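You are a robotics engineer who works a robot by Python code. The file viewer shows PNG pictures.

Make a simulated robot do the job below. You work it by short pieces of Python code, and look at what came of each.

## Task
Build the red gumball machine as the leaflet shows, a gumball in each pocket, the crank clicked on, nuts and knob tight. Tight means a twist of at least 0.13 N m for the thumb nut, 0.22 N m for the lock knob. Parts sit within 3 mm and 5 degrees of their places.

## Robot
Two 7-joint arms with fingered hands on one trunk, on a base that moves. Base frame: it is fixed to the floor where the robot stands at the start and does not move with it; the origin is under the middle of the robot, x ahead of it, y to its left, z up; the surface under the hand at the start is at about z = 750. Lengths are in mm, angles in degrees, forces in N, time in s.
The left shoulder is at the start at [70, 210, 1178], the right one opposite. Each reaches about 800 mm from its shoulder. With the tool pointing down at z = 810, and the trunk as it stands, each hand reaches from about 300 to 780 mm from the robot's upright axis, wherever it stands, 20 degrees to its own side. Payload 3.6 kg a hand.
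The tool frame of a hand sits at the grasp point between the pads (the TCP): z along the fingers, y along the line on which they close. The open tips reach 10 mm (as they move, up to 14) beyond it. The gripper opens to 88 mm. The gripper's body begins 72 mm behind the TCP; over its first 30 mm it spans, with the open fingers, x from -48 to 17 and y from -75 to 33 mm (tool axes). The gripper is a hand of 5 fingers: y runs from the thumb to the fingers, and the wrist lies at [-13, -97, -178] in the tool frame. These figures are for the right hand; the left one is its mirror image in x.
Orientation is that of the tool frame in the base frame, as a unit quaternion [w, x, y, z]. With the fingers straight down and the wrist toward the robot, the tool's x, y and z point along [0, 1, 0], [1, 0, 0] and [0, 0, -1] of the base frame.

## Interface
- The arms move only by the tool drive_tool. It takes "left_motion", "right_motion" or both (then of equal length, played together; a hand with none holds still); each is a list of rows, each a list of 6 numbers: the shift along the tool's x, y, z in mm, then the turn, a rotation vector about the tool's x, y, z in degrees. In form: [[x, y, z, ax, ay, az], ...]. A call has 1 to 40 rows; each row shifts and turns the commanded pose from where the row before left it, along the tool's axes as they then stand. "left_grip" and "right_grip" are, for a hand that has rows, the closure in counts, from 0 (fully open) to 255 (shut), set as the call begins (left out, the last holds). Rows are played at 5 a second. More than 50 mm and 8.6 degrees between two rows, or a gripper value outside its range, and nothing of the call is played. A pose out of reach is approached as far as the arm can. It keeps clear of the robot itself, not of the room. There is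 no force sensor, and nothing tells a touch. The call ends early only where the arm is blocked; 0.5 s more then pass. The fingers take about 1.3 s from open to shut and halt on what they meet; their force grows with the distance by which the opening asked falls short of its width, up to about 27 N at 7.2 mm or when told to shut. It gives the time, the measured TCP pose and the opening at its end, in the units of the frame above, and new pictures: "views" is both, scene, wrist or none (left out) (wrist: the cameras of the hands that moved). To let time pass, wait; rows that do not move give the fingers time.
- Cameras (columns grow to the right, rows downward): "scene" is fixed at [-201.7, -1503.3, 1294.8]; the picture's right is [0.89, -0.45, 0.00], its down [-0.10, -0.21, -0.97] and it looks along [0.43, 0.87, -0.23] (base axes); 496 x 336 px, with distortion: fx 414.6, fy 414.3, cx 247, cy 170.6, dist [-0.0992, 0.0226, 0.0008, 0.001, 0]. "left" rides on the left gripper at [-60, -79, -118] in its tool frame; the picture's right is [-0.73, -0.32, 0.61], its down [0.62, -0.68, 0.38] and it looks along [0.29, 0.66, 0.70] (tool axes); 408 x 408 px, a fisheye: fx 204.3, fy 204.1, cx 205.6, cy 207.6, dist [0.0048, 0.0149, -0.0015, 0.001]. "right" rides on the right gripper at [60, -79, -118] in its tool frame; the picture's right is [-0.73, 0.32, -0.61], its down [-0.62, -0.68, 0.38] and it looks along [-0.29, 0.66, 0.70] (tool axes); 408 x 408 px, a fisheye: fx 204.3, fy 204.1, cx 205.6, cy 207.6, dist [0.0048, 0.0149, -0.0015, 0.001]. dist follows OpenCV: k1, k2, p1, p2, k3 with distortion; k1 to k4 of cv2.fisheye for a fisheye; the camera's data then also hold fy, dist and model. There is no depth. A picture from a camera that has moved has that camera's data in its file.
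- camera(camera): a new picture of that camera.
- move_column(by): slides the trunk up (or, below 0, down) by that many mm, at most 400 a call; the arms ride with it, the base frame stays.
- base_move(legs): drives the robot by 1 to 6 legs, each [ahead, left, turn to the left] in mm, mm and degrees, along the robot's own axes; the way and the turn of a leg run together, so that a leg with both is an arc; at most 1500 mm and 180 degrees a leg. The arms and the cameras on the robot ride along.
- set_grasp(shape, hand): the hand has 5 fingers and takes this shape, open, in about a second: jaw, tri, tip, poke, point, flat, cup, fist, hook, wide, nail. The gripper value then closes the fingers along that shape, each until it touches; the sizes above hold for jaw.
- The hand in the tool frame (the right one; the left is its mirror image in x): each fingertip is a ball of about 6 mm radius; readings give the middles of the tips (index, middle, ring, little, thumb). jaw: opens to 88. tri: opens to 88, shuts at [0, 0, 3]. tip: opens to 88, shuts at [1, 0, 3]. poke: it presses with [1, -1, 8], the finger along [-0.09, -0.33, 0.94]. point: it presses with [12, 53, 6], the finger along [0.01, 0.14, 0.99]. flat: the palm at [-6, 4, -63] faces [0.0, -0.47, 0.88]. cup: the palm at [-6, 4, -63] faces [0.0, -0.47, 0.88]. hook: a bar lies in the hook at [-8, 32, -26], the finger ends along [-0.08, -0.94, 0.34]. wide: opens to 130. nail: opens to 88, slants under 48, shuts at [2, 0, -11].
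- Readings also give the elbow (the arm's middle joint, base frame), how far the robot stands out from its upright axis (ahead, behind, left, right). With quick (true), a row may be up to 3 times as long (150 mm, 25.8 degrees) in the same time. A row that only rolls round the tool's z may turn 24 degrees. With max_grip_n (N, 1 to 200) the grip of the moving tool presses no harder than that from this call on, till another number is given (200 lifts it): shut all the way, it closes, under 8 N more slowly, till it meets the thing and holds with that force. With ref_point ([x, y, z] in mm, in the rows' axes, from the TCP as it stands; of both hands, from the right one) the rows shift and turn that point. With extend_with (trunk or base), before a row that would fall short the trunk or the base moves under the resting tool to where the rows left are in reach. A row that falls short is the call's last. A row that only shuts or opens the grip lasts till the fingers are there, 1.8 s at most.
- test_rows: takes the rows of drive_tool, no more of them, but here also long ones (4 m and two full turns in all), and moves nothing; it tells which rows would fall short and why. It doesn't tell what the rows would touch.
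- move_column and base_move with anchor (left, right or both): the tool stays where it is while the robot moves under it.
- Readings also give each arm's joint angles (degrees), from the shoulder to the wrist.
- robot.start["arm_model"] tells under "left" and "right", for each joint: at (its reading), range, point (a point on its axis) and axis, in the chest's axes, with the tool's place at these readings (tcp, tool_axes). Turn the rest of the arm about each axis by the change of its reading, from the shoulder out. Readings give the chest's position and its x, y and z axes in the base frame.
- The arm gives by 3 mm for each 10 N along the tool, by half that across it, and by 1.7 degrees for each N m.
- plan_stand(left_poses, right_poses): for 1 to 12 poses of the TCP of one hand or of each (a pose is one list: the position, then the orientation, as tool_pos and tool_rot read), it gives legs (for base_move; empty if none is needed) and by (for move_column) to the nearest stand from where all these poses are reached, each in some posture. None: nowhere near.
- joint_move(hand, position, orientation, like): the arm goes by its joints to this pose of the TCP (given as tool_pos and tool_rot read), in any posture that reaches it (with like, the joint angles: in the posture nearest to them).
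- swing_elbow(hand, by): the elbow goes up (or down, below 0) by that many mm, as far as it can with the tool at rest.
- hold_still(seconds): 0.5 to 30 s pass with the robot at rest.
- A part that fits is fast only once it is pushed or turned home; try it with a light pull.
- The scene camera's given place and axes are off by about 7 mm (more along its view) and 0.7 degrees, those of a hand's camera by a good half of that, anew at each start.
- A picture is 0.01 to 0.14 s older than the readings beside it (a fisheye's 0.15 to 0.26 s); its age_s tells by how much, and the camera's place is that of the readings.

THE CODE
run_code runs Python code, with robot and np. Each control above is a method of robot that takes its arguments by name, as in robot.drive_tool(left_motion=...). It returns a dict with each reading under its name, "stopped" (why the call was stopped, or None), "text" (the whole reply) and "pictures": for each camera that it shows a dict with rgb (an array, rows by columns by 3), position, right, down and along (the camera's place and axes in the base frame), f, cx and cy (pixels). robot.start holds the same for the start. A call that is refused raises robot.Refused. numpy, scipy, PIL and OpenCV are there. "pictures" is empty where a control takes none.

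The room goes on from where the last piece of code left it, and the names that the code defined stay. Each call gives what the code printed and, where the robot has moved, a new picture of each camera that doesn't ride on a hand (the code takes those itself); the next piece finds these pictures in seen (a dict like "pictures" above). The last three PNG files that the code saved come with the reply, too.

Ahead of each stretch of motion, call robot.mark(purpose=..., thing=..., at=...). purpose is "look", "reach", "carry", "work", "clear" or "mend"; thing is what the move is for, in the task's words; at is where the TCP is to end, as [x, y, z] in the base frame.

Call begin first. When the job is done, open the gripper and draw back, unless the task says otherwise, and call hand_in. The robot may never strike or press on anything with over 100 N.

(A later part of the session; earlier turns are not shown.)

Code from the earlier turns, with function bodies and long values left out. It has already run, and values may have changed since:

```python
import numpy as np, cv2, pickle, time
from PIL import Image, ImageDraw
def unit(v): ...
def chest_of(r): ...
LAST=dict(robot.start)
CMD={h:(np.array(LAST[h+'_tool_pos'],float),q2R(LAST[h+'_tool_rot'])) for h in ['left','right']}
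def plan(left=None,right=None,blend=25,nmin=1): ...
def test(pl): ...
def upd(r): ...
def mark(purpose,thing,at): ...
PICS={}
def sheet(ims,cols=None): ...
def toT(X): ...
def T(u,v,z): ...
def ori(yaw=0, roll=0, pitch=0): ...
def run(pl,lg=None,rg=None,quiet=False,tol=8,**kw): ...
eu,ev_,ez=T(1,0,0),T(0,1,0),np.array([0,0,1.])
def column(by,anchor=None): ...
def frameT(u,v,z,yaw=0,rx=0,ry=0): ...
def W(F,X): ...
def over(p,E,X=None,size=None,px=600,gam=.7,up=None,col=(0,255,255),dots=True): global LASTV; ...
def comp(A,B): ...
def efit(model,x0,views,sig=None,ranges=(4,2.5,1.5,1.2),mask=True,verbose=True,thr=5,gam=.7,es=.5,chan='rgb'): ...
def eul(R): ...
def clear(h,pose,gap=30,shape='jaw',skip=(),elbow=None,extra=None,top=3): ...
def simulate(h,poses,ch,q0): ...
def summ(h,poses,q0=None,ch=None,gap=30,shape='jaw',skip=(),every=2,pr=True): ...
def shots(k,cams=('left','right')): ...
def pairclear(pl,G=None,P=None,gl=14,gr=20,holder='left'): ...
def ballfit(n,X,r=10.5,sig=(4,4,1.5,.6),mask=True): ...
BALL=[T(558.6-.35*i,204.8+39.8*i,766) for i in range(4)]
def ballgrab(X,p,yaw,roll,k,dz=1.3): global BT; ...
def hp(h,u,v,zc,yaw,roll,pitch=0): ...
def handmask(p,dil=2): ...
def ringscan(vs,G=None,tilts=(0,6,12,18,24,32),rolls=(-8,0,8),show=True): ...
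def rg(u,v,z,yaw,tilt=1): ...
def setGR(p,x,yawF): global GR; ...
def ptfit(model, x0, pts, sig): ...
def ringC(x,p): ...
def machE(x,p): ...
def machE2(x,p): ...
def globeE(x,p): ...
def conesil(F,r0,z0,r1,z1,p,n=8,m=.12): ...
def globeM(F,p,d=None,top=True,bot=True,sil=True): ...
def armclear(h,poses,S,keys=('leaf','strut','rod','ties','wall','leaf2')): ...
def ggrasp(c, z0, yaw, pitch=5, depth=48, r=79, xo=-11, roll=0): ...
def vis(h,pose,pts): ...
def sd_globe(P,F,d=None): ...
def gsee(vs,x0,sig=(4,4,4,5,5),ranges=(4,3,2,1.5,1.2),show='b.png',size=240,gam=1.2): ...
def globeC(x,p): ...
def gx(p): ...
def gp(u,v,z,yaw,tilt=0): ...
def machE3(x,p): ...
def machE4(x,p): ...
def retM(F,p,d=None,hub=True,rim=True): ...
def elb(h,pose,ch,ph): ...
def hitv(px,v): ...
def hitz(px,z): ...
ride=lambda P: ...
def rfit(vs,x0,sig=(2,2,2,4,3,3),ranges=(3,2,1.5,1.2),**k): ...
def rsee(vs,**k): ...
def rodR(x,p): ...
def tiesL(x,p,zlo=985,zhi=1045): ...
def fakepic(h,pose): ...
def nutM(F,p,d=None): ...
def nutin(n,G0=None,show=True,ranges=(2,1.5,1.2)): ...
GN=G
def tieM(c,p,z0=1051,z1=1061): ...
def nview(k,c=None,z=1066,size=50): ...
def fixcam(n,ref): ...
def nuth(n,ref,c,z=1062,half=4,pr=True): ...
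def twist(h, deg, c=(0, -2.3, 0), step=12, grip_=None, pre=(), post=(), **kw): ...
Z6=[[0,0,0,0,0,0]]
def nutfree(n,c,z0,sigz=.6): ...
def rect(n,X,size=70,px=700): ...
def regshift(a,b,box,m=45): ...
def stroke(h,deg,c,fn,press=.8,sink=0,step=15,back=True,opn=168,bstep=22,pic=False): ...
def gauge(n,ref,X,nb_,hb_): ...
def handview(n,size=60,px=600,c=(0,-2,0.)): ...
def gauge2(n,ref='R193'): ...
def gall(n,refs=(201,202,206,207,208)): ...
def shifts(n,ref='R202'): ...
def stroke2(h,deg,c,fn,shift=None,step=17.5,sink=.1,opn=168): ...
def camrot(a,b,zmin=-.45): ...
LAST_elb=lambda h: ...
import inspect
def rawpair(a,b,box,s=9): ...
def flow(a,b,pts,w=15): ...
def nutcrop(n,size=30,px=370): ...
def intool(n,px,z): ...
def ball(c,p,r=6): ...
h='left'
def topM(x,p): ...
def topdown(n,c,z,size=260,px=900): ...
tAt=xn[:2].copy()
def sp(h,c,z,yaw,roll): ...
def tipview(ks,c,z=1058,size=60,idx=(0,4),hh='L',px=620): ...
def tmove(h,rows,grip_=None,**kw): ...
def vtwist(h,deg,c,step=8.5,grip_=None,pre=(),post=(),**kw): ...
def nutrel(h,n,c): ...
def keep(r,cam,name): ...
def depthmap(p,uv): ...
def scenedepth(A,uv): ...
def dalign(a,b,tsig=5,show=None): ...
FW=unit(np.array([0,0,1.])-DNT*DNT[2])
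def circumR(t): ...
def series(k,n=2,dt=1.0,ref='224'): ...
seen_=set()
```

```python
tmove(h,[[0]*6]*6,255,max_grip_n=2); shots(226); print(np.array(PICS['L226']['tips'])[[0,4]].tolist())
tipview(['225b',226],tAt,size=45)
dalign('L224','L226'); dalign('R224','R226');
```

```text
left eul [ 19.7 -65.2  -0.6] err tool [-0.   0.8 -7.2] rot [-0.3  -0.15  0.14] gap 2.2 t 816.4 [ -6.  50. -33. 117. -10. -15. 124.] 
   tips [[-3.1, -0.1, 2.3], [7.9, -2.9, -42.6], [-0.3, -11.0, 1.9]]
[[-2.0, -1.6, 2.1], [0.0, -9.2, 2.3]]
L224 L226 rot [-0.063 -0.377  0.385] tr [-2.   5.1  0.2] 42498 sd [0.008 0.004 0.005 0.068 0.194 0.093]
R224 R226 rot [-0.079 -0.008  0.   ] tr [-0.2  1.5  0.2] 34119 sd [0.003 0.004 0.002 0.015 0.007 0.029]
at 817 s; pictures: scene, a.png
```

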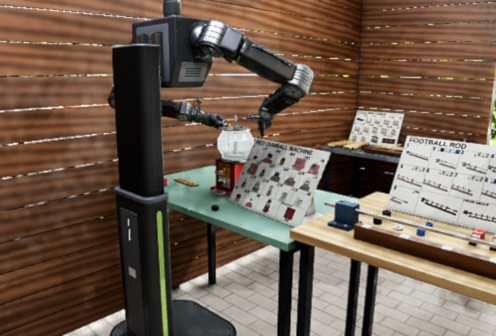

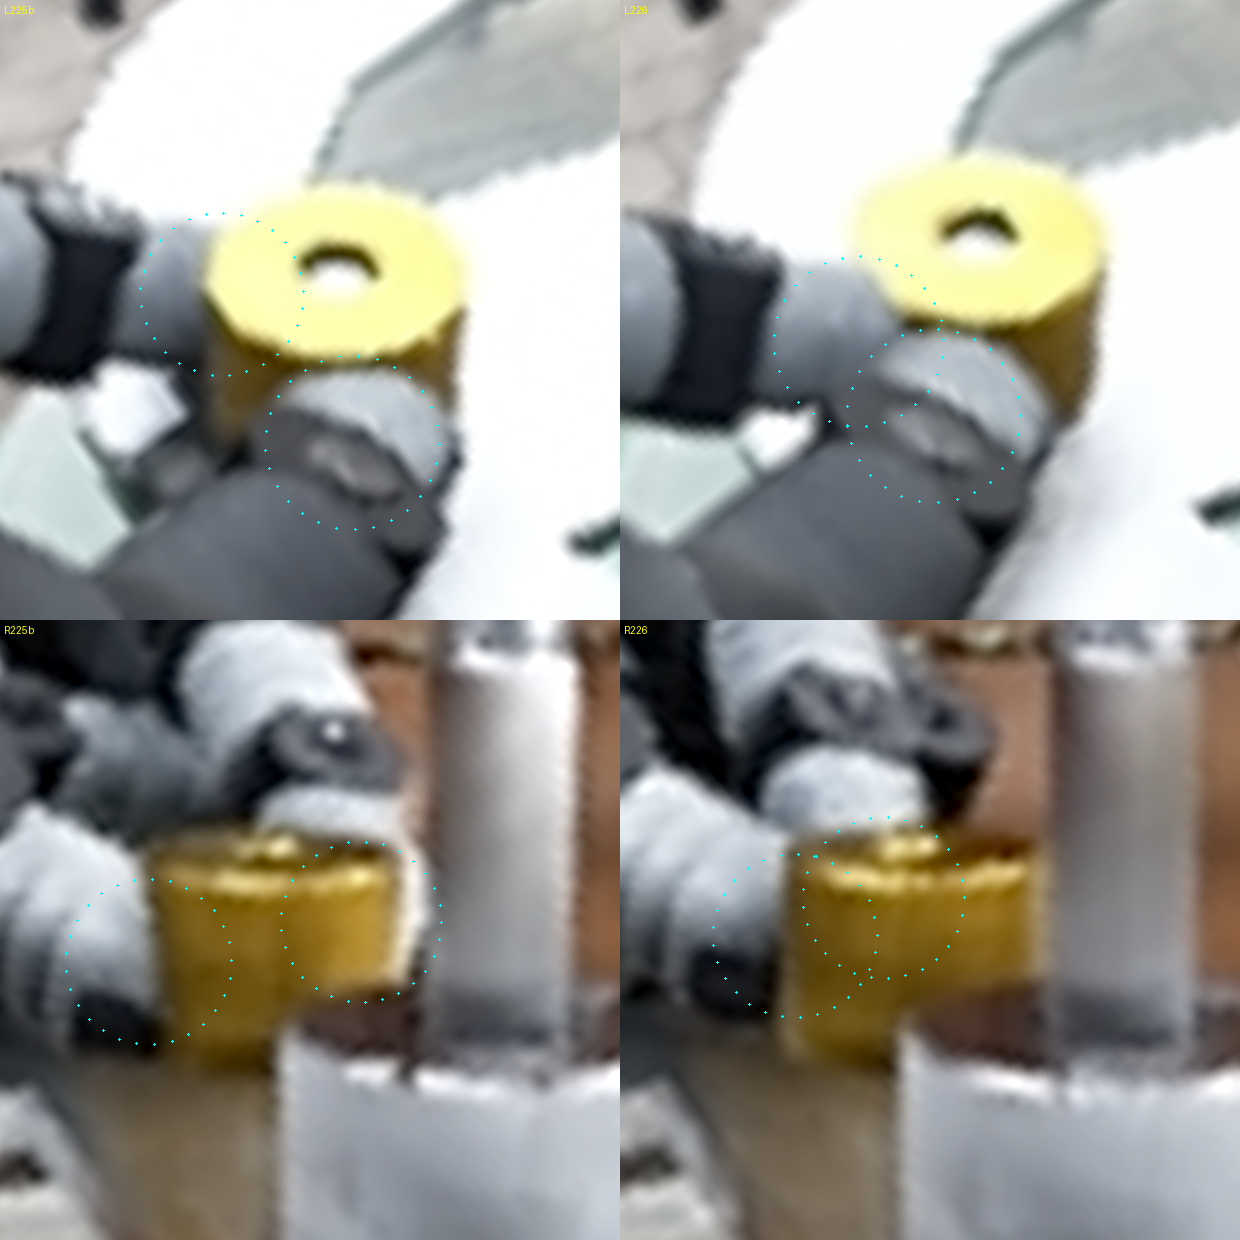

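```python
NB=np.array([866,273.3]); ch=chest_of(LAST)
for dz in (0,-120,-160,-200,-240):
    c2=(ch[0]+[0,0,dz],ch[1]); print('col',dz)
    ps=[hp('left',*NB,759,y,0) for y in (20,0,-20,-40)]
    print(simulate('left',ps,c2,[90,50,-120,90,40,-30,80]).round(0))
    print('R',simulate('right',[CMD['right']],c2,LAST['right_joint angles']).round(0))
print({k:toT(PICS[k]['tool'][0]).round(0).tolist()+eul(PICS[k]['tool'][1]).round(0).tolist()+np.round(PICS[k]['q']).tolist() for k in ('L181','L182','L183','L184','L185') if k in PICS})
```

```text
col 0
[[  53.   14. -144.   14.   46.   -6.  112.  103.  468.  169. 1188.]
 [  51.   14. -141.    8.   63.    4.   76.  110.  480.  184. 1204.]
 [  56.   19. -130.   18.   18.   17.   94.  134.  478.  167. 1198.]
 [  56.   21. -129.   18.   17.   28.   78.  145.  477.  179. 1199.]]
R [[  59.   39.  -96.   99.    7.  -20.   62.    0.  471. -473. 1268.]]
col -120
[[  58.   19. -123.   14.   96.  -15.   39.   39.  495.  173. 1100.]
 [  52.   22.  -81.   16.  101.  -18.  -20.   57.  496.  179. 1103.]
 [  51.   18.  -56.    7.  109.  -33.  -68.   88.  475.  223. 1095.]
 [  52.   20.  -52.    8.  109.  -45.  -86.   99.  476.  231. 1101.]]
R [[  80.   44. -103.  114.   26.  -27.   59.    0.  488. -494. 1235.]]
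col -160
[[  62.   20. -117.   16.   96.  -21.   33.   17.  509.  169. 1078.]
 [  57.   20.  -83.    9.  110.  -24.  -28.   28.  497.  225. 1088.]
 [  53.   27.  -69.   23.  108.  -31.  -50.   52.  504.  202. 1084.]
 [  53.   30.  -66.   25.  111.  -38.  -72.   58.  503.  215. 1090.]]
R [[  87.   45. -104.  116.   33.  -29.   58.    0.  490. -498. 1225.]]
col -200
[[  70.   24. -121.   27.   89.  -24.   42.    0.  520.  222. 1088.]
 [  63.   21.  -94.   11.  114.  -27.  -23.    2.  517.  204. 1067.]
 [  60.   29.  -78.   23.  113.  -34.  -48.   27.  514.  208. 1065.]
 [  59.   32.  -74.   26.  117.  -41.  -70.   40.  511.  221. 1069.]]
R [[  95.   45. -105.  118.   41.  -30.   56.    0.  488. -500. 1215.]]
col -240
[[  79.   31. -125.   42.   79.  -27.   55.    0.  520.  255. 1091.]
 [  73.   33. -109.   36.  103.  -25.    3.    0.  509.  265. 1072.]
 [  67.   25.  -86.   11.  123.  -40.  -54.    3.  521.  220. 1048.]
 [  66.   23.  -77.    5.  125.  -54.  -79.   34.  507.  249. 1047.]]
R [[ 102.   46. -106.  119.   50.  -30.   53.    0.  484. -501. 1205.]]
{'L181': [618.0, 132.0, 1057.0, -38.0, 12.0, -18.0, 43.0, 76.0, -84.0, 125.0, -5.0, -24.0, 60.0], 'L182': [600.0, 135.0, 808.0, -35.0, -0.0, -0.0, 35.0, 47.0, -93.0, 77.0, 1.0, -9.0, 62.0], 'L183': [603.0, 134.0, 761.0, -35.0, -0.0, -0.0, 29.0, 39.0, -87.0, 61.0, -2.0, -2.0, 60.0], 'L184': [602.0, 135.0, 788.0, -35.0, -0.0, -0.0, 32.0, 44.0, -90.0, 70.0, 0.0, -6.0, 61.0], 'L185': [619.0, 39.0, 1085.0, -15.0, -0.0, -0.0, 71.0, 55.0, -98.0, 130.0, 30.0, -65.0, 74.0]}
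at 817 s; pictures: none, as the robot has not moved
```

```python
HB_=hp('left',*NB,759+240+28,20,0)
mark('reach','thumb nut',HB_[0]-[0,0,240])
p,R=CMD[h]
pl=plan(left=[(p+R@(-FW*32)+[0,0,10],R,14),HB_]); S=summ(h,pl['left'],gap=32,shape='tip',skip=('ties',)); print(armclear(h,pl['left'],S)); test(pl)
```

```text
left
[[  -5.432   50.584  -33.442  116.415   -9.728  -15.02   123.67     0.06   257.005  345.469 1192.628]
 [  -5.859   56.758  -32.103  117.357   -7.272  -14.206  125.103    0.005  258.429  366.802 1218.453]
 [  24.13    65.315  -56.879  110.265   11.939  -21.664  113.964    0.191  328.259  387.447 1270.457]
 [  47.703   62.865  -74.589   98.659   34.025  -28.941   91.781    0.05   379.481  379.207 1295.877]
 [  60.151   54.743  -82.178   82.154   46.624  -37.048   72.385    0.056  428.332  352.926 1304.79 ]
 [  67.202   41.814  -86.523   57.633   53.207  -41.943   54.303    0.111  481.725  302.009 1306.893]
 [  68.329   37.173  -87.231   48.709   55.028  -42.061   48.651    0.047  496.435  281.342 1305.979]]
[((0, 0), 'ret'), ((4, 0), 'globe'), ((42, 0), 'spacer'), ((43, 0), 'rod'), ((111, 0), 'wheel')]
[((84, 4), 'wall'), ((142, 0), 'ties'), ((170, 0), 'rod'), ((289, 0), 'leaf')]
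12 rows: every row is in reach
left fingertips at the last pose, as now bent (base frame): [[723.0, 542.0, 1030.0], [717.0, 549.0, 1074.0], [706.0, 558.0, 1081.0], [699.0, 564.0, 1086.0], [717.0, 540.0, 1028.0]]
at 817 s; pictures: scene
```

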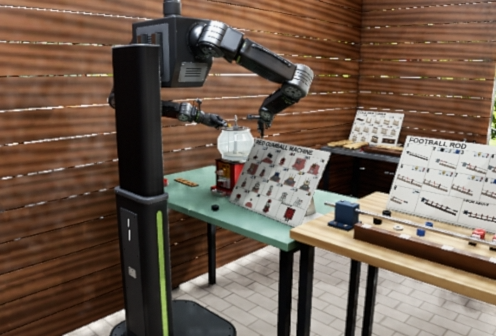

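```python
run(pl,lg=120,max_grip_n=10)
upd(robot.set_grasp(shape='tri',hand='left'))
shots(227)
sheet([PICS['L227']['rgb'],PICS['R227']['rgb']]).resize((1836,918),Image.LANCZOS).save('a.png')
sheet([over(n,nutM(frameT(*NB,751),PICS[n]),px=700,size=80) for n in ('L227',)]+[over('R227',[],X=T(*tAt,1057),px=700,size=60)]).save('b.png')
```

```text
left T [ 865.324  272.584 1031.3  ] errT [-0.676 -0.716  1.3  ] rerr [-0.323 -0.163 -0.171] gap 45.2 
   q [65.7, 38.9, -81.2, 51.5, 51.6, -43.8, 47.8] elbowT [ 488.483  283.29  1301.7  ]
t 821.3 chestT [ 187.196  -94.19  1402.3  ] stopped None
at 823 s; pictures: scene, a.png, b.png
```

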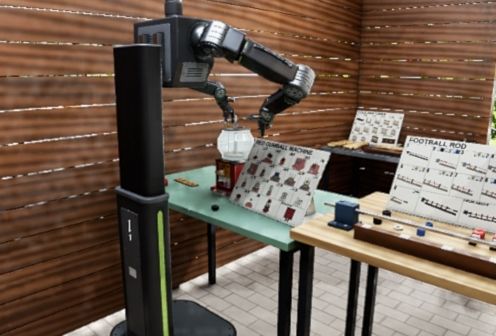

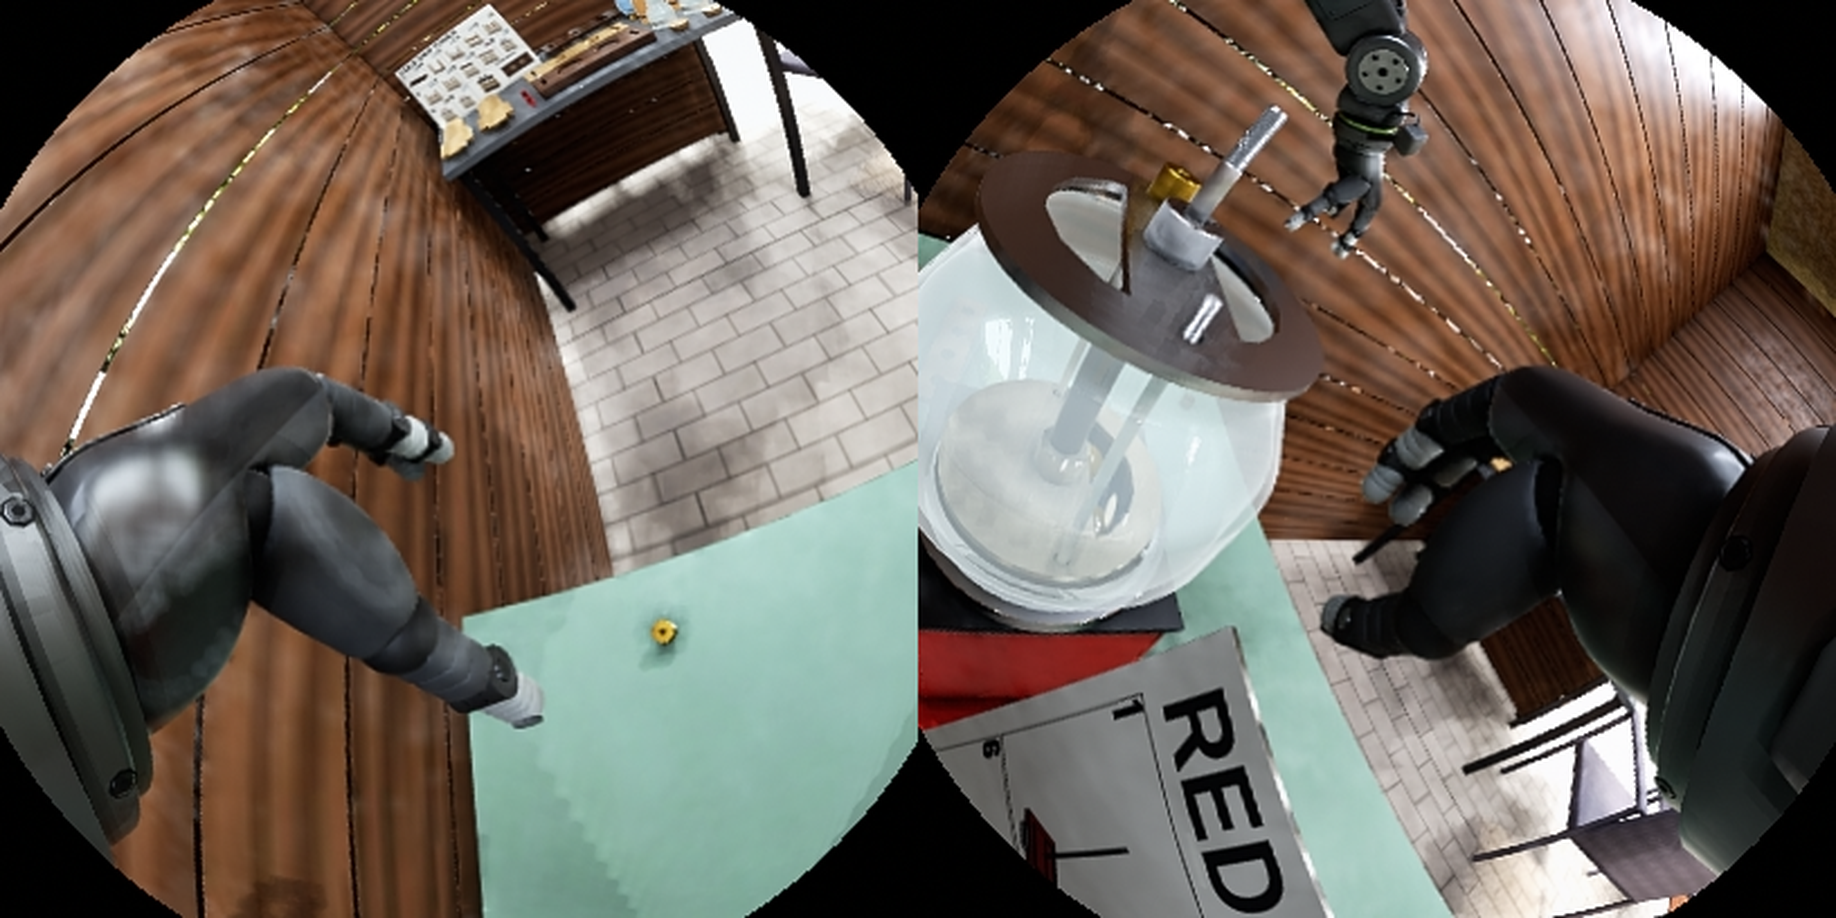

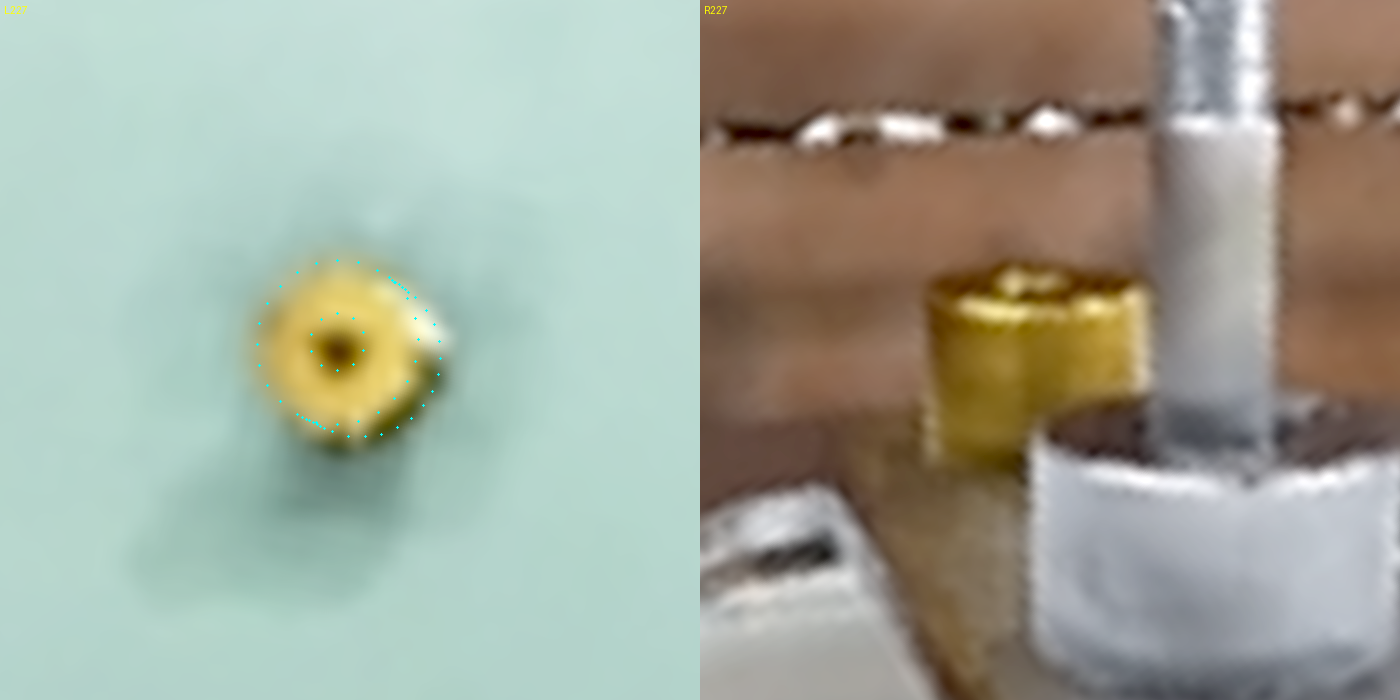

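```python
PVR0=CMD['right']
column(-240,'right')
shots(228)
xn,g=nutfree('L228',NB,751)
over('L228',nutM(frameT(*xn),PICS['L228']),px=800,size=90).save('a.png')
print(LAST['left_fingertips'])
```

```text
left T [864.187 272.668 790.9  ] errT [0. 0. 0.] rerr [0. 0. 0.] gap 87.0 
   q [65.9, 38.6, -82.3, 50.9, 52.0, -43.1, 48.2] elbowT [ 488.94  285.78 1066.6 ]
right T [ 696.779 -113.5   1026.2  ] errT [0. 0. 0.] rerr [0. 0. 0.] gap 38.4 
   q [99.5, 45.8, -102.8, 119.6, 49.9, -32.4, 51.2] elbowT [ 485.054 -501.691 1198.9  ]
t 827.0 chestT [ 186.252  -95.659 1164.9  ] stopped None
nut [864.2 273.4 750.8] in tool [ 0.6  0.7 40.3]
[[-6.9, 47.4, 3.9], [7.1, 49.8, 3.6], [20.8, -5.3, -47.2], [31.1, -6.9, -51.7], [-0.7, -51.1, 1.1]]
at 827 s; pictures: scene, a.png
```

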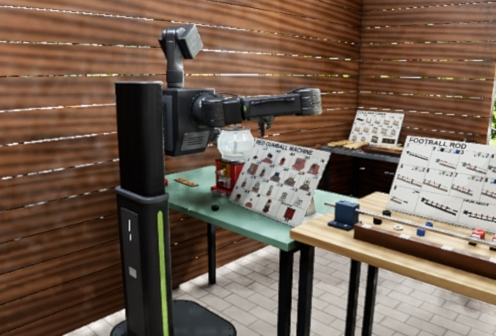

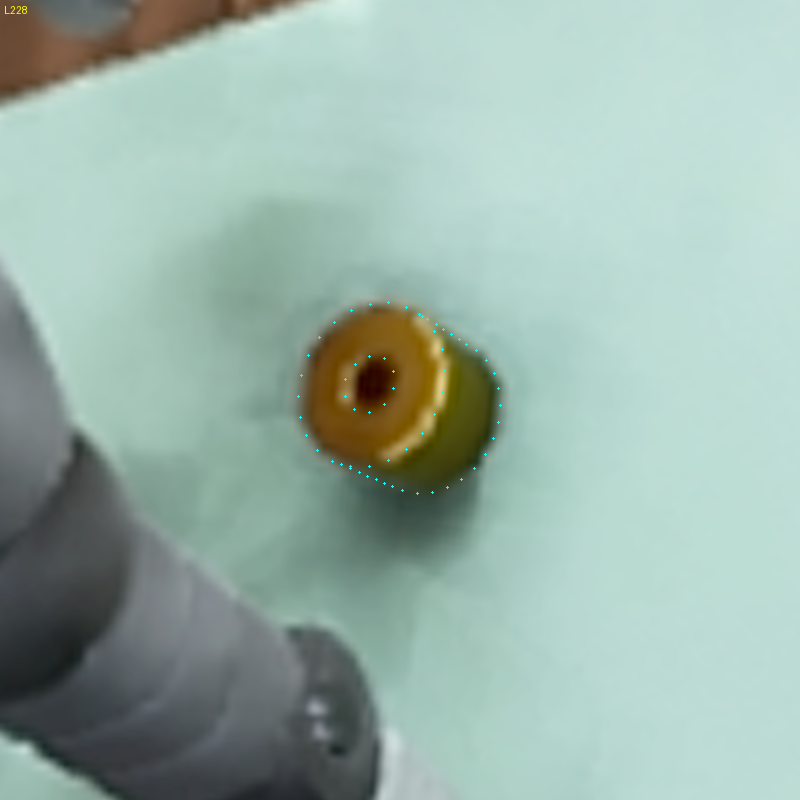

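```python
d=np.array([0.6-.3,0.7+1.8,40.3-11.2]); mark('reach','thumb nut',CMD[h][0]+CMD[h][1]@d)
tmove(h,[[*(d*f),0,0,0] for f in (.35,.3,.22,.13)],150)
shots(229,('left',)); xn,g=nutfree('L229',xn[:2],751)
p=PICS['L229']; over('L229',nutM(frameT(*xn),p)+[ball(W(p['toolb'],np.array(t,float)),p) for t in np.array(p['tips'])[[0,1,4]]],px=800,size=80).save('a.png')
```

```text
left eul [19.9 -0.3 -0.1] err tool [ 1.1 -0.4 -0.4] rot [0. 0. 0.] gap 36.3 t 828.8 [ 64.  34. -82.  42.  53. -38.  45.] 
   tips [[-7.6, 24.9, 2.5], [6.3, 23.1, 3.6], [0.5, -24.8, 2.4]]
nut [863.2 273.7 751. ] in tool [ 0.2 -3.  10.9]
at 829 s; pictures: scene, a.png
```

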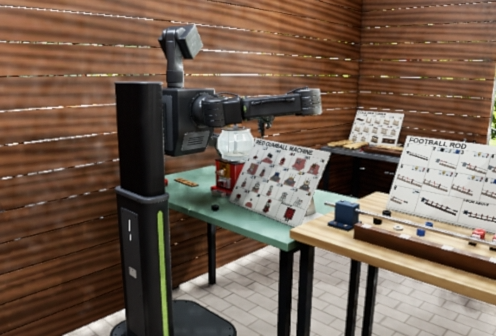

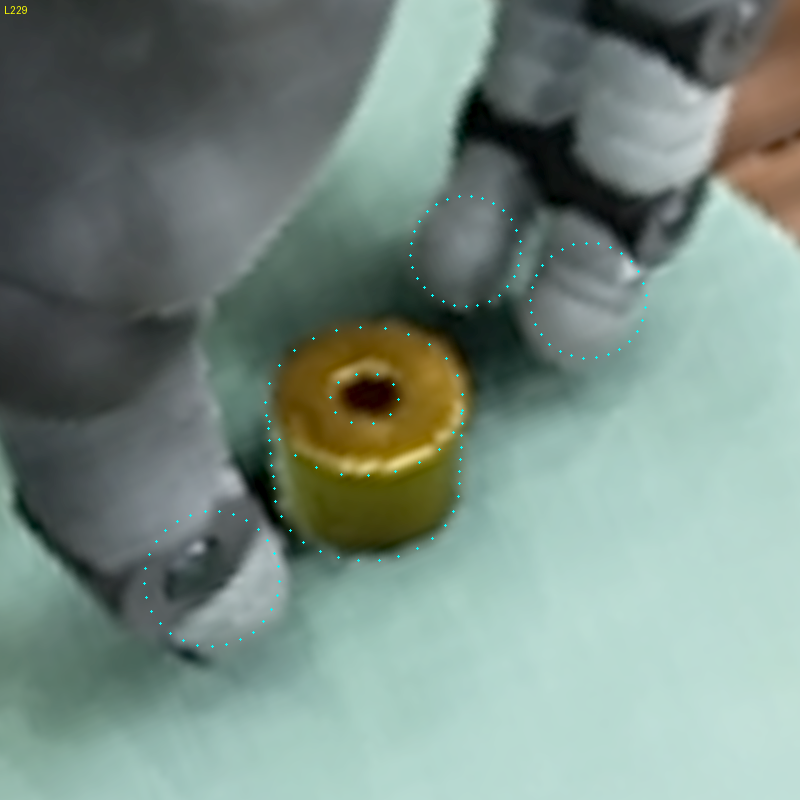

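```python
mark('carry','thumb nut',T(625,-62,1080))
tmove(h,Z6+[[0,0,-8,0,0,0],[0,0,-12,0,0,0]],255,max_grip_n=10)
shots(230,('left',)); print(circumR(np.array(LAST['left_fingertips'])[[0,1,4]])); print(GN)
GB=nutin('L230'); p=PICS['L230']
over('L230',nutM(comp(p['toolb'],GB),p),px=800,size=60).save('a.png')
```

```text
left eul [19.9 -0.3 -0.3] err tool [ 1.   1.1 -0.1] rot [-0.1   0.05  0.  ] gap 9.7 t 831.4 [ 65.  37. -81.  48.  52. -42.  46.] 
   tips [[-6.7, 11.3, 3.4], [6.9, 9.9, 4.5], [-0.7, -14.2, 2.7]]
(array([-1.1, -0.8]), 13.4)
(array([-0.667, -0.92 , 11.504]), array([[ 0.999, -0.001,  0.051],
       [ 0.001, -1.   , -0.025],
       [ 0.051,  0.025, -0.998]]))
x [ 0.122  0.159 -0.081  0.328 -0.428] 
 sd [0.457 0.577 0.655 2.688 3.588] 
 {'L230': (7, 0.13)}
in hand [-0.545 -0.761 11.424] [ 0.058 -0.019 -0.998]
at 832 s; pictures: scene, a.png
```

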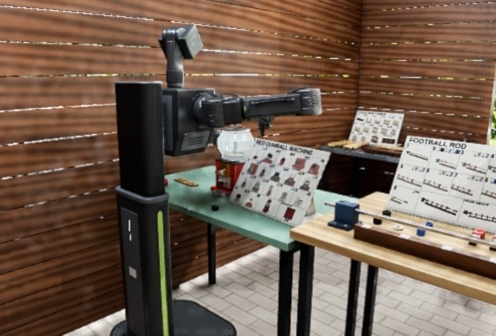

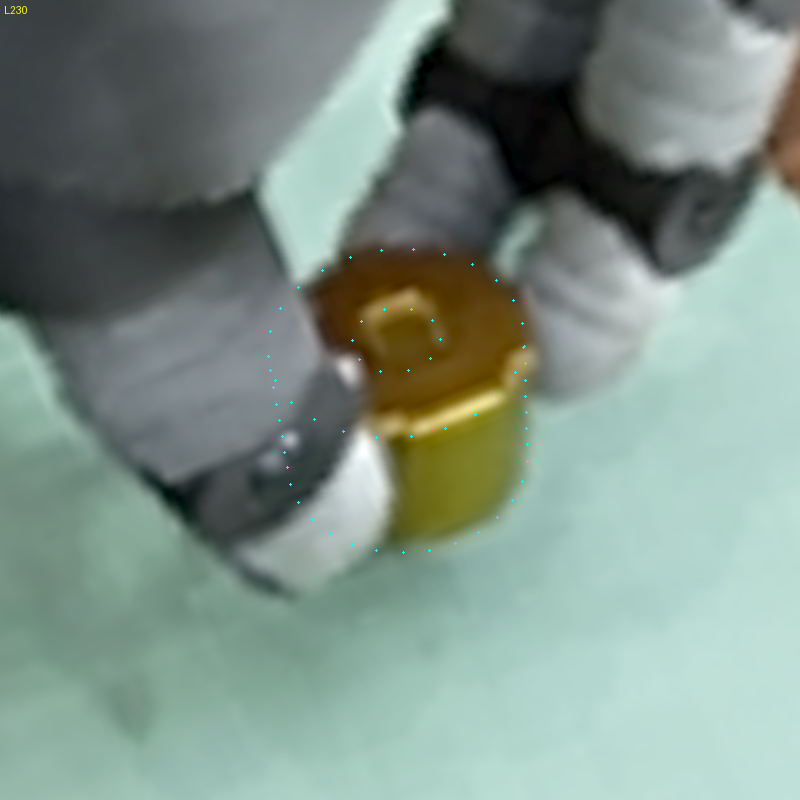

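```python
column(238,'right')
shots(231)
for n in ('R231',): PICS[n]['mask']=handmask(PICS[n])
x1=efit(topM,[627,-12.2,1046.3,-2.8],['R231'],sig=(3,3,.3,3),ranges=(4,2.5,1.5,1.2))
tBt=x1[:2]+49.3*np.array([np.sin(np.radians(x1[3])),-np.cos(np.radians(x1[3]))]); print(tBt)
ch=chest_of(LAST)
ps=[hp('left',*tBt,1058,y,0) for y in (-10,-20,-30,-50,-70,-90,-110,-125,-140)]
print(simulate('left',ps,ch,[80,50,-110,120,40,-50,70]).round(0))
print([clear('left',p,gap=30,shape='tri',top=1,skip=('ties','ret','globe','spacer')) for p in ps]); print(pairclear({'left':ps,'right':[CMD['right']]*len(ps)},gl=30,gr=38))
sheet([over('R231',topM(x1,PICS['R231'])+tieM(tBt,PICS['R231']),px=900),over('L231',nutM(comp(PICS['L231']['toolb'],GB),PICS['L231']),px=900,size=60)]).save('a.png')
```

```text
left T [ 865.238  274.736 1018.3  ] errT [0. 0. 0.] rerr [0. 0. 0.] gap 8.1 
   q [65.7, 37.6, -83.2, 48.7, 52.7, -41.6, 47.7] elbowT [ 492.752  281.566 1298.2  ]
right T [ 696.064 -112.822 1025.9  ] errT [0. 0. 0.] rerr [0. 0. 0.] gap 38.4 
   q [58.6, 39.4, -95.4, 100.3, 7.1, -21.0, 61.0] elbowT [ 472.559 -477.959 1266.2  ]
t 835.9 chestT [ 187.385  -94.257 1399.9  ] stopped None
x [ 624.233  -16.749 1046.888   -2.45 ] 
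 sd [0.088 0.205 0.106 0.308] 
 {'R231': (194, 0.25)}
[622.126 -66.004]
[[  76.   30. -107.  120.   28.  -75.   94.    0.  523.  244. 1322.]
 [  77.   32. -109.  120.   28.  -66.   86.    0.  520.  256. 1331.]
 [  80.   35. -111.  119.   30.  -57.   77.    0.  517.  266. 1341.]
 [  86.   36. -117.  116.   40.  -38.   56.    0.  517.  273. 1369.]
 [  98.   30. -132.  110.   62.  -16.   28.    0.  532.  248. 1421.]
 [  92.   32. -123.  102.  111.  -25.  -40.    0.  529.  255. 1394.]
 [  85.   31. -112.   94.  121.  -44.  -68.    0.  530.  248. 1363.]
 [  83.   27. -109.   87.  124.  -56.  -83.    0.  537.  229. 1354.]
 [  82.   22. -108.   80.  126.  -67.  -96.    0.  545.  206. 1349.]]
[[(7, 'rod')], [(7, 'rod')], [(11, 'rod')], [(22, 'rod')], [(15, 'rod')], [(11, 'rod')], [(11, 'rod')], [(14, 'rod')], [(18, 'rod')]]
[(30, 999), (28, 999), (27, 999), (27, 999), (27, 999), (18, 999), (18, 999), (20, 999), (25, 999)]
at 836 s; pictures: scene, a.png
```

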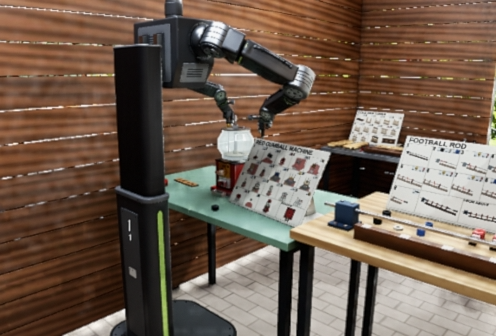

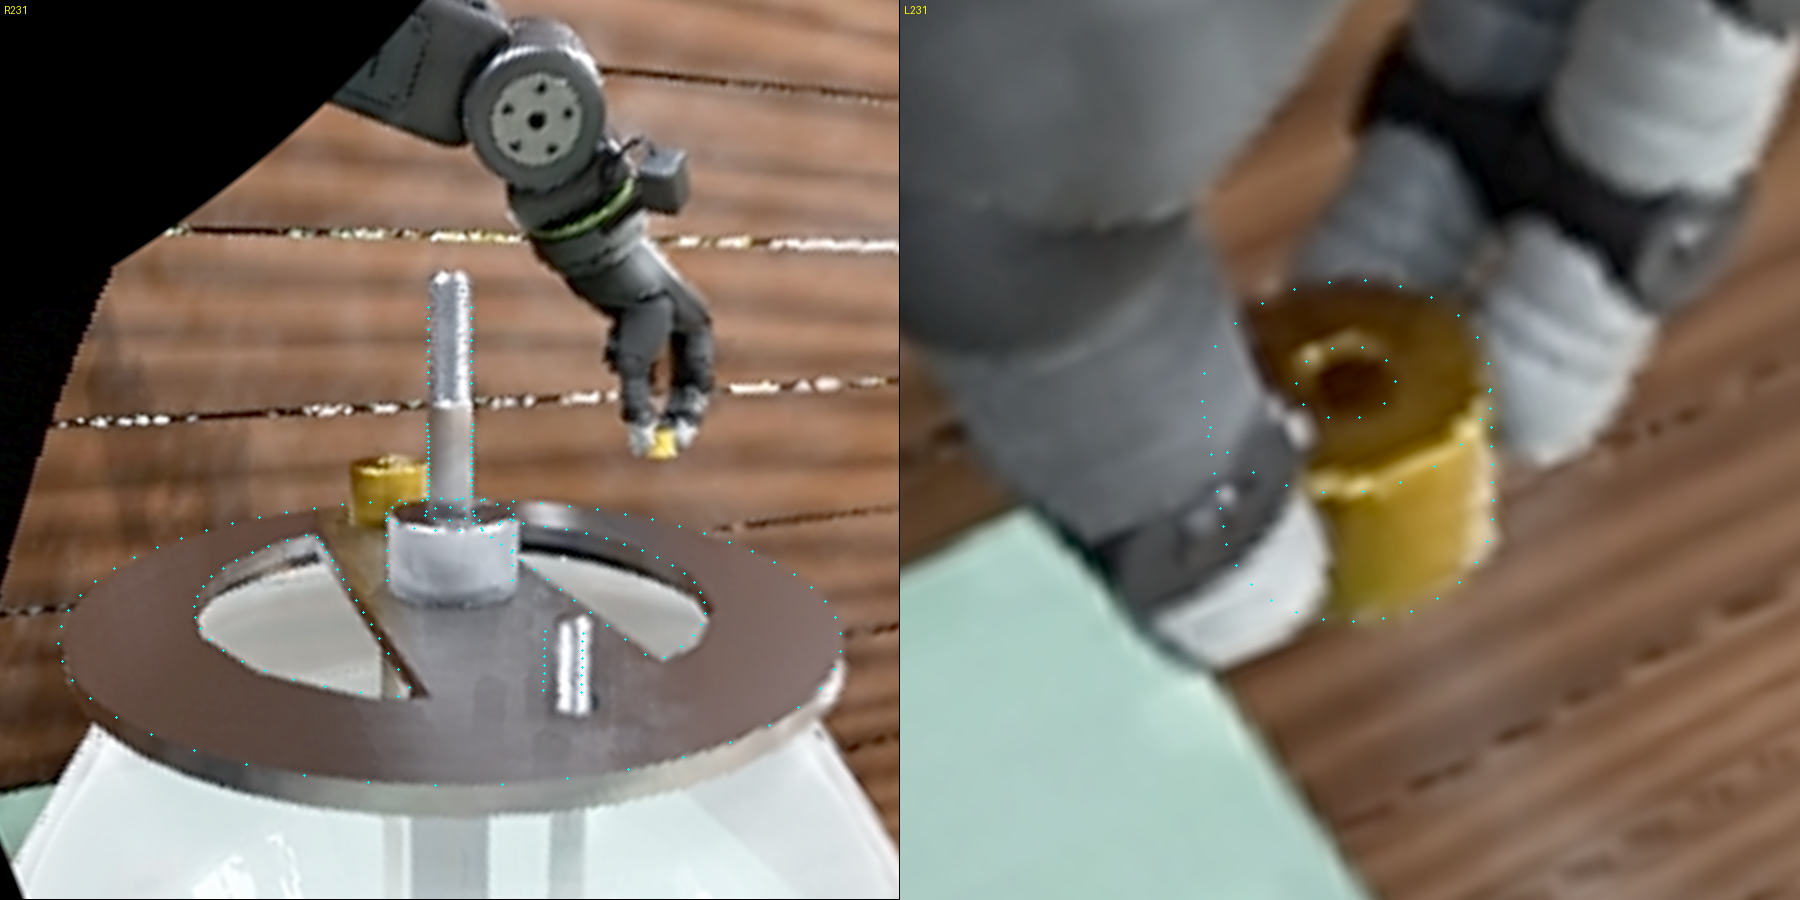

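```python
tBt=np.array([624.5,-62.5]); GB=(np.array([-.8,-.5,11.3]),np.diag([1.,-1,-1]))
def nutpose(c,z,yaw): R=ori(yaw); return (T(*c,z)-R@GB[0]+T(.8,.5,-.8),R)
PB=nutpose(tBt,1077,-30); mark('carry','thumb nut',PB[0])
pl=plan(left=[hp(h,770,120,1118,0,0),hp(h,665,-50,1118,-28,0),PB+(10,)],blend=60)
S=summ(h,pl['left'],gap=12,shape='tri',every=3); print(pairclear({'left':pl['left'],'right':[CMD['right']]*len(S)},gl=12,gr=38)); test(pl)
```

```text
left
[[  66.049   40.776  -83.684   57.108   50.383  -44.014   50.929    0.033  485.548  293.144 1300.829]
 [  69.378   49.321  -84.377   87.143   45.782  -55.388   57.732    0.019  463.401  328.418 1324.449]
 [  72.024   49.433  -85.178  105.269   45.13   -62.294   59.007    0.008  466.186  328.822 1333.893]
 [  71.984   42.75   -87.846  115.155   42.742  -64.317   58.445    0.007  488.055  301.554 1325.139]
 [  70.427   38.969  -90.022  118.916   39.246  -65.151   59.719    0.175  496.683  284.994 1313.804]
 [  67.824   38.618  -91.815  121.18    34.681  -65.52    62.171    0.176  493.112  283.435 1301.673]
 [  67.375   38.525  -92.136  121.491   33.893  -65.596   62.558    0.046  492.518  283.022 1299.555]]
[((16, 16), 'ties'), ((22, 16), 'rod'), ((30, 16), 'ret'), ((33, 16), 'globe'), ((50, 16), 'spacer')]
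[(265, 999), (244, 999), (228, 999), (214, 999), (203, 999), (194, 999), (168, 999), (132, 999), (100, 999), (70, 999), (42, 999), (37, 999), (35, 999), (34, 999), (32, 999), (32, 999), (32, 999)]
17 rows: every row is in reach
left fingertips at the last pose, as now bent (base frame): [[622.0, 141.0, 1086.0], [624.0, 155.0, 1085.0], [613.0, 171.0, 1144.0], [614.0, 181.0, 1148.0], [599.0, 153.0, 1086.0]]
at 836 s; pictures: scene
```

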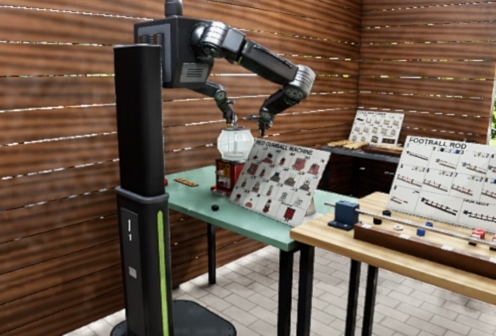

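```python
run(pl); shots(232)
def nb(k,c,z=1068,size=56):
    pl_=PICS['L%s'%k]; F=comp(pl_['toolb'],GB)
    sheet([over(n,nutM(F,PICS[n])+tieM(c,PICS[n]),X=T(*c,z),px=930,size=size,gam=.9) for n in ('L%s'%k,'R%s'%k)]).save('a.png'); print(toT(F[0]))
nb(232,tBt)
```

```text
left T [ 627.716  -63.477 1088.7  ] errT [ 1.583 -1.92   1.2  ] rerr [-0.011  0.362  0.038] gap 10.1 
   q [66.6, 38.0, -90.7, 121.2, 34.5, -66.4, 61.6] elbowT [ 488.326  281.648 1298.8  ]
t 840.3 chestT [ 186.418  -95.188 1400.9  ] stopped None
[ 626.812  -64.391 1077.728]
at 841 s; pictures: scene, a.png
```

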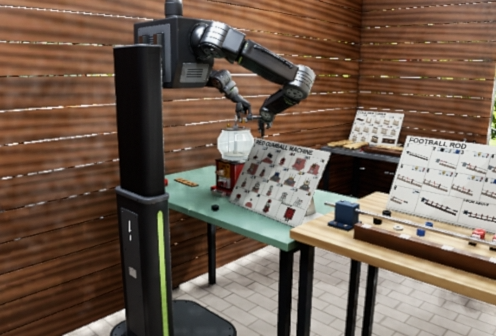

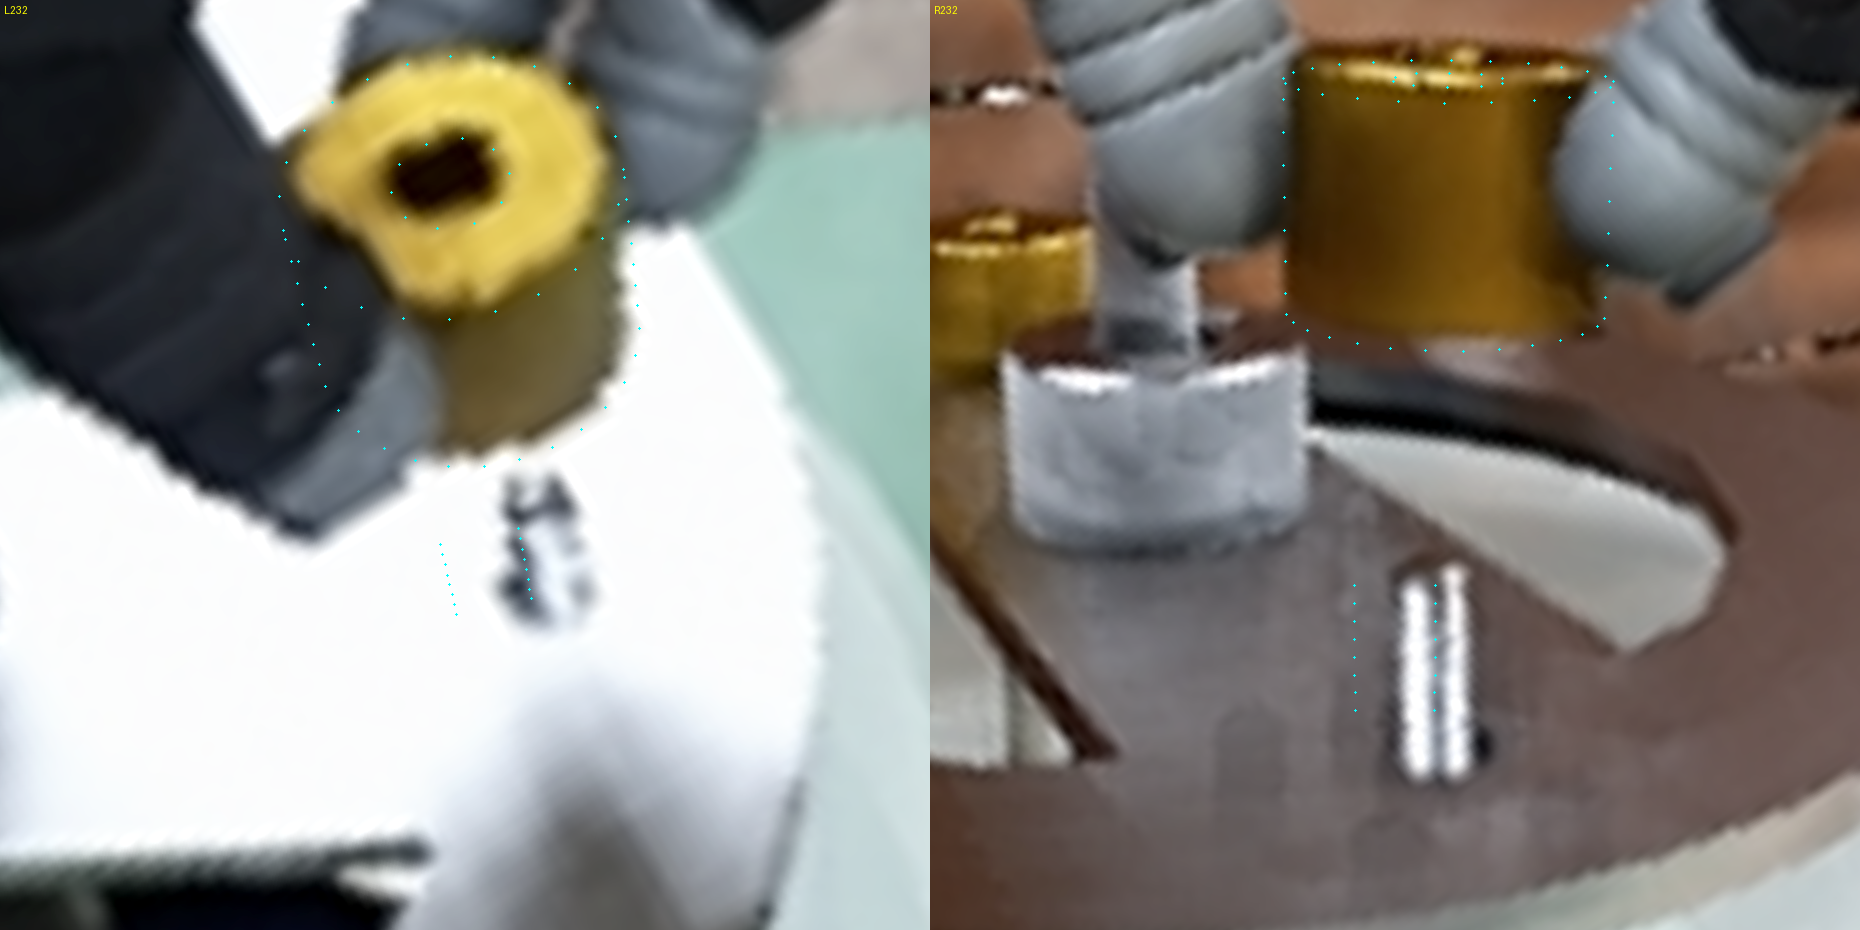

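```python
def nb(k,c,z=1068,size=56,G=None):
    pl_=PICS['L%s'%k]; F=comp(pl_['toolb'],G or GB)
    sheet([over(n,nutM(F,PICS[n])+tieM(c,PICS[n],1050,1062),X=T(*c,z),px=930,size=size,gam=1.0 if n[0]=='R' else 1.8,up=ez) for n in ('L%s'%k,'R%s'%k)]).save('a.png'); print(toT(F[0])); return toT(F[0])
def latsolve(k,X,offs):
    A=[toT(unit(np.cross(X-PICS[c+str(k)]['position'],ez)))[:2] for c in 'LR']; print('rights',np.round(A,2)); return np.linalg.solve(A,offs)
d=latsolve(232,T(*tBt,1057),[3.6,2.5]); tB2=tBt+d; print(tB2); nb(232,tB2)
```

```text
rights [[ 0.17 -0.99]
 [ 0.89 -0.46]]
[625.508 -65.981]
[ 626.812  -64.391 1077.728]
at 841 s; pictures: a.png
```

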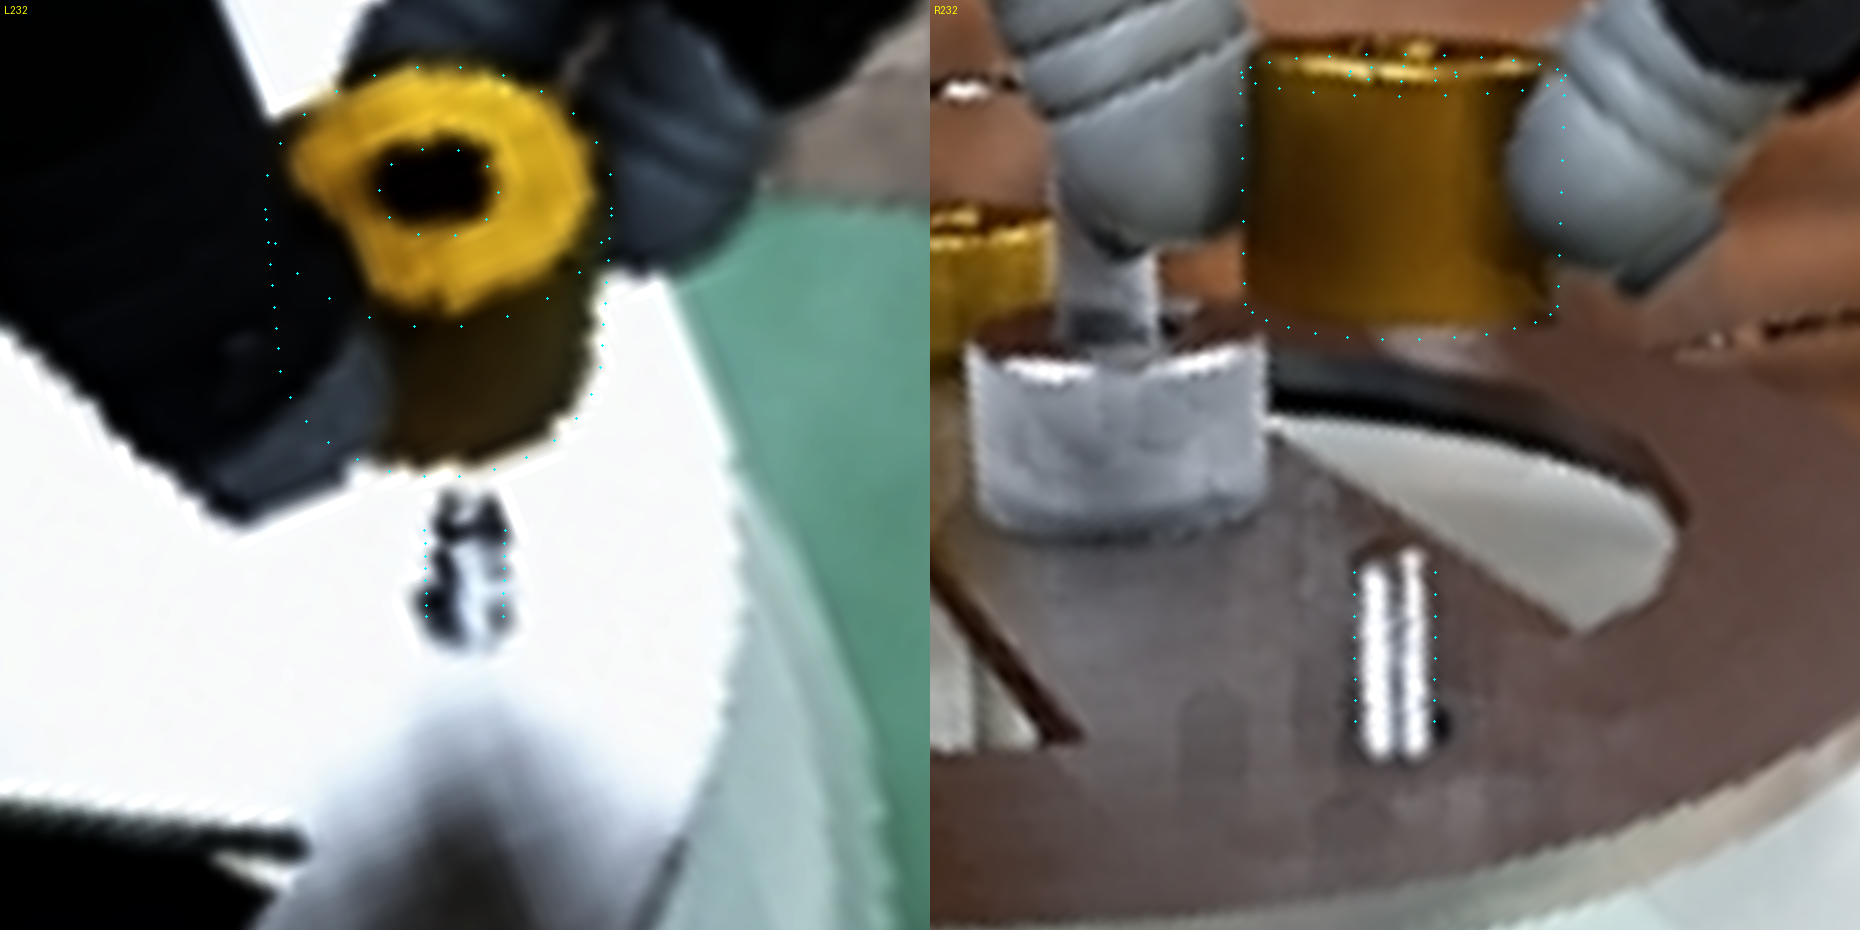

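```python
def wmove(h,d,fr=(1,),grip_=None,**kw):
    v=CMD[h][1].T@T(*d); return tmove(h,[[*(v*f),0,0,0] for f in fr],grip_,**kw)
tBt=tB2
wmove(h,(-1.8,-2.2,-12.3),(.6,.4)); shots(233); nb(233,tBt,1064,46)
```

```text
left eul [-30.   -0.2   0.3] err tool [-1.6  2.4 -1.1] rot [ 0.31 -0.19 -0.04] gap 10.1 t 841.7 [ 65.  38. -91. 120.  32. -66.  62.] 
   tips [[-6.7, 11.3, 3.4], [6.9, 9.9, 4.5], [0.1, -14.0, 2.6]]
[ 623.993  -65.538 1065.201]
at 842 s; pictures: scene, a.png
```

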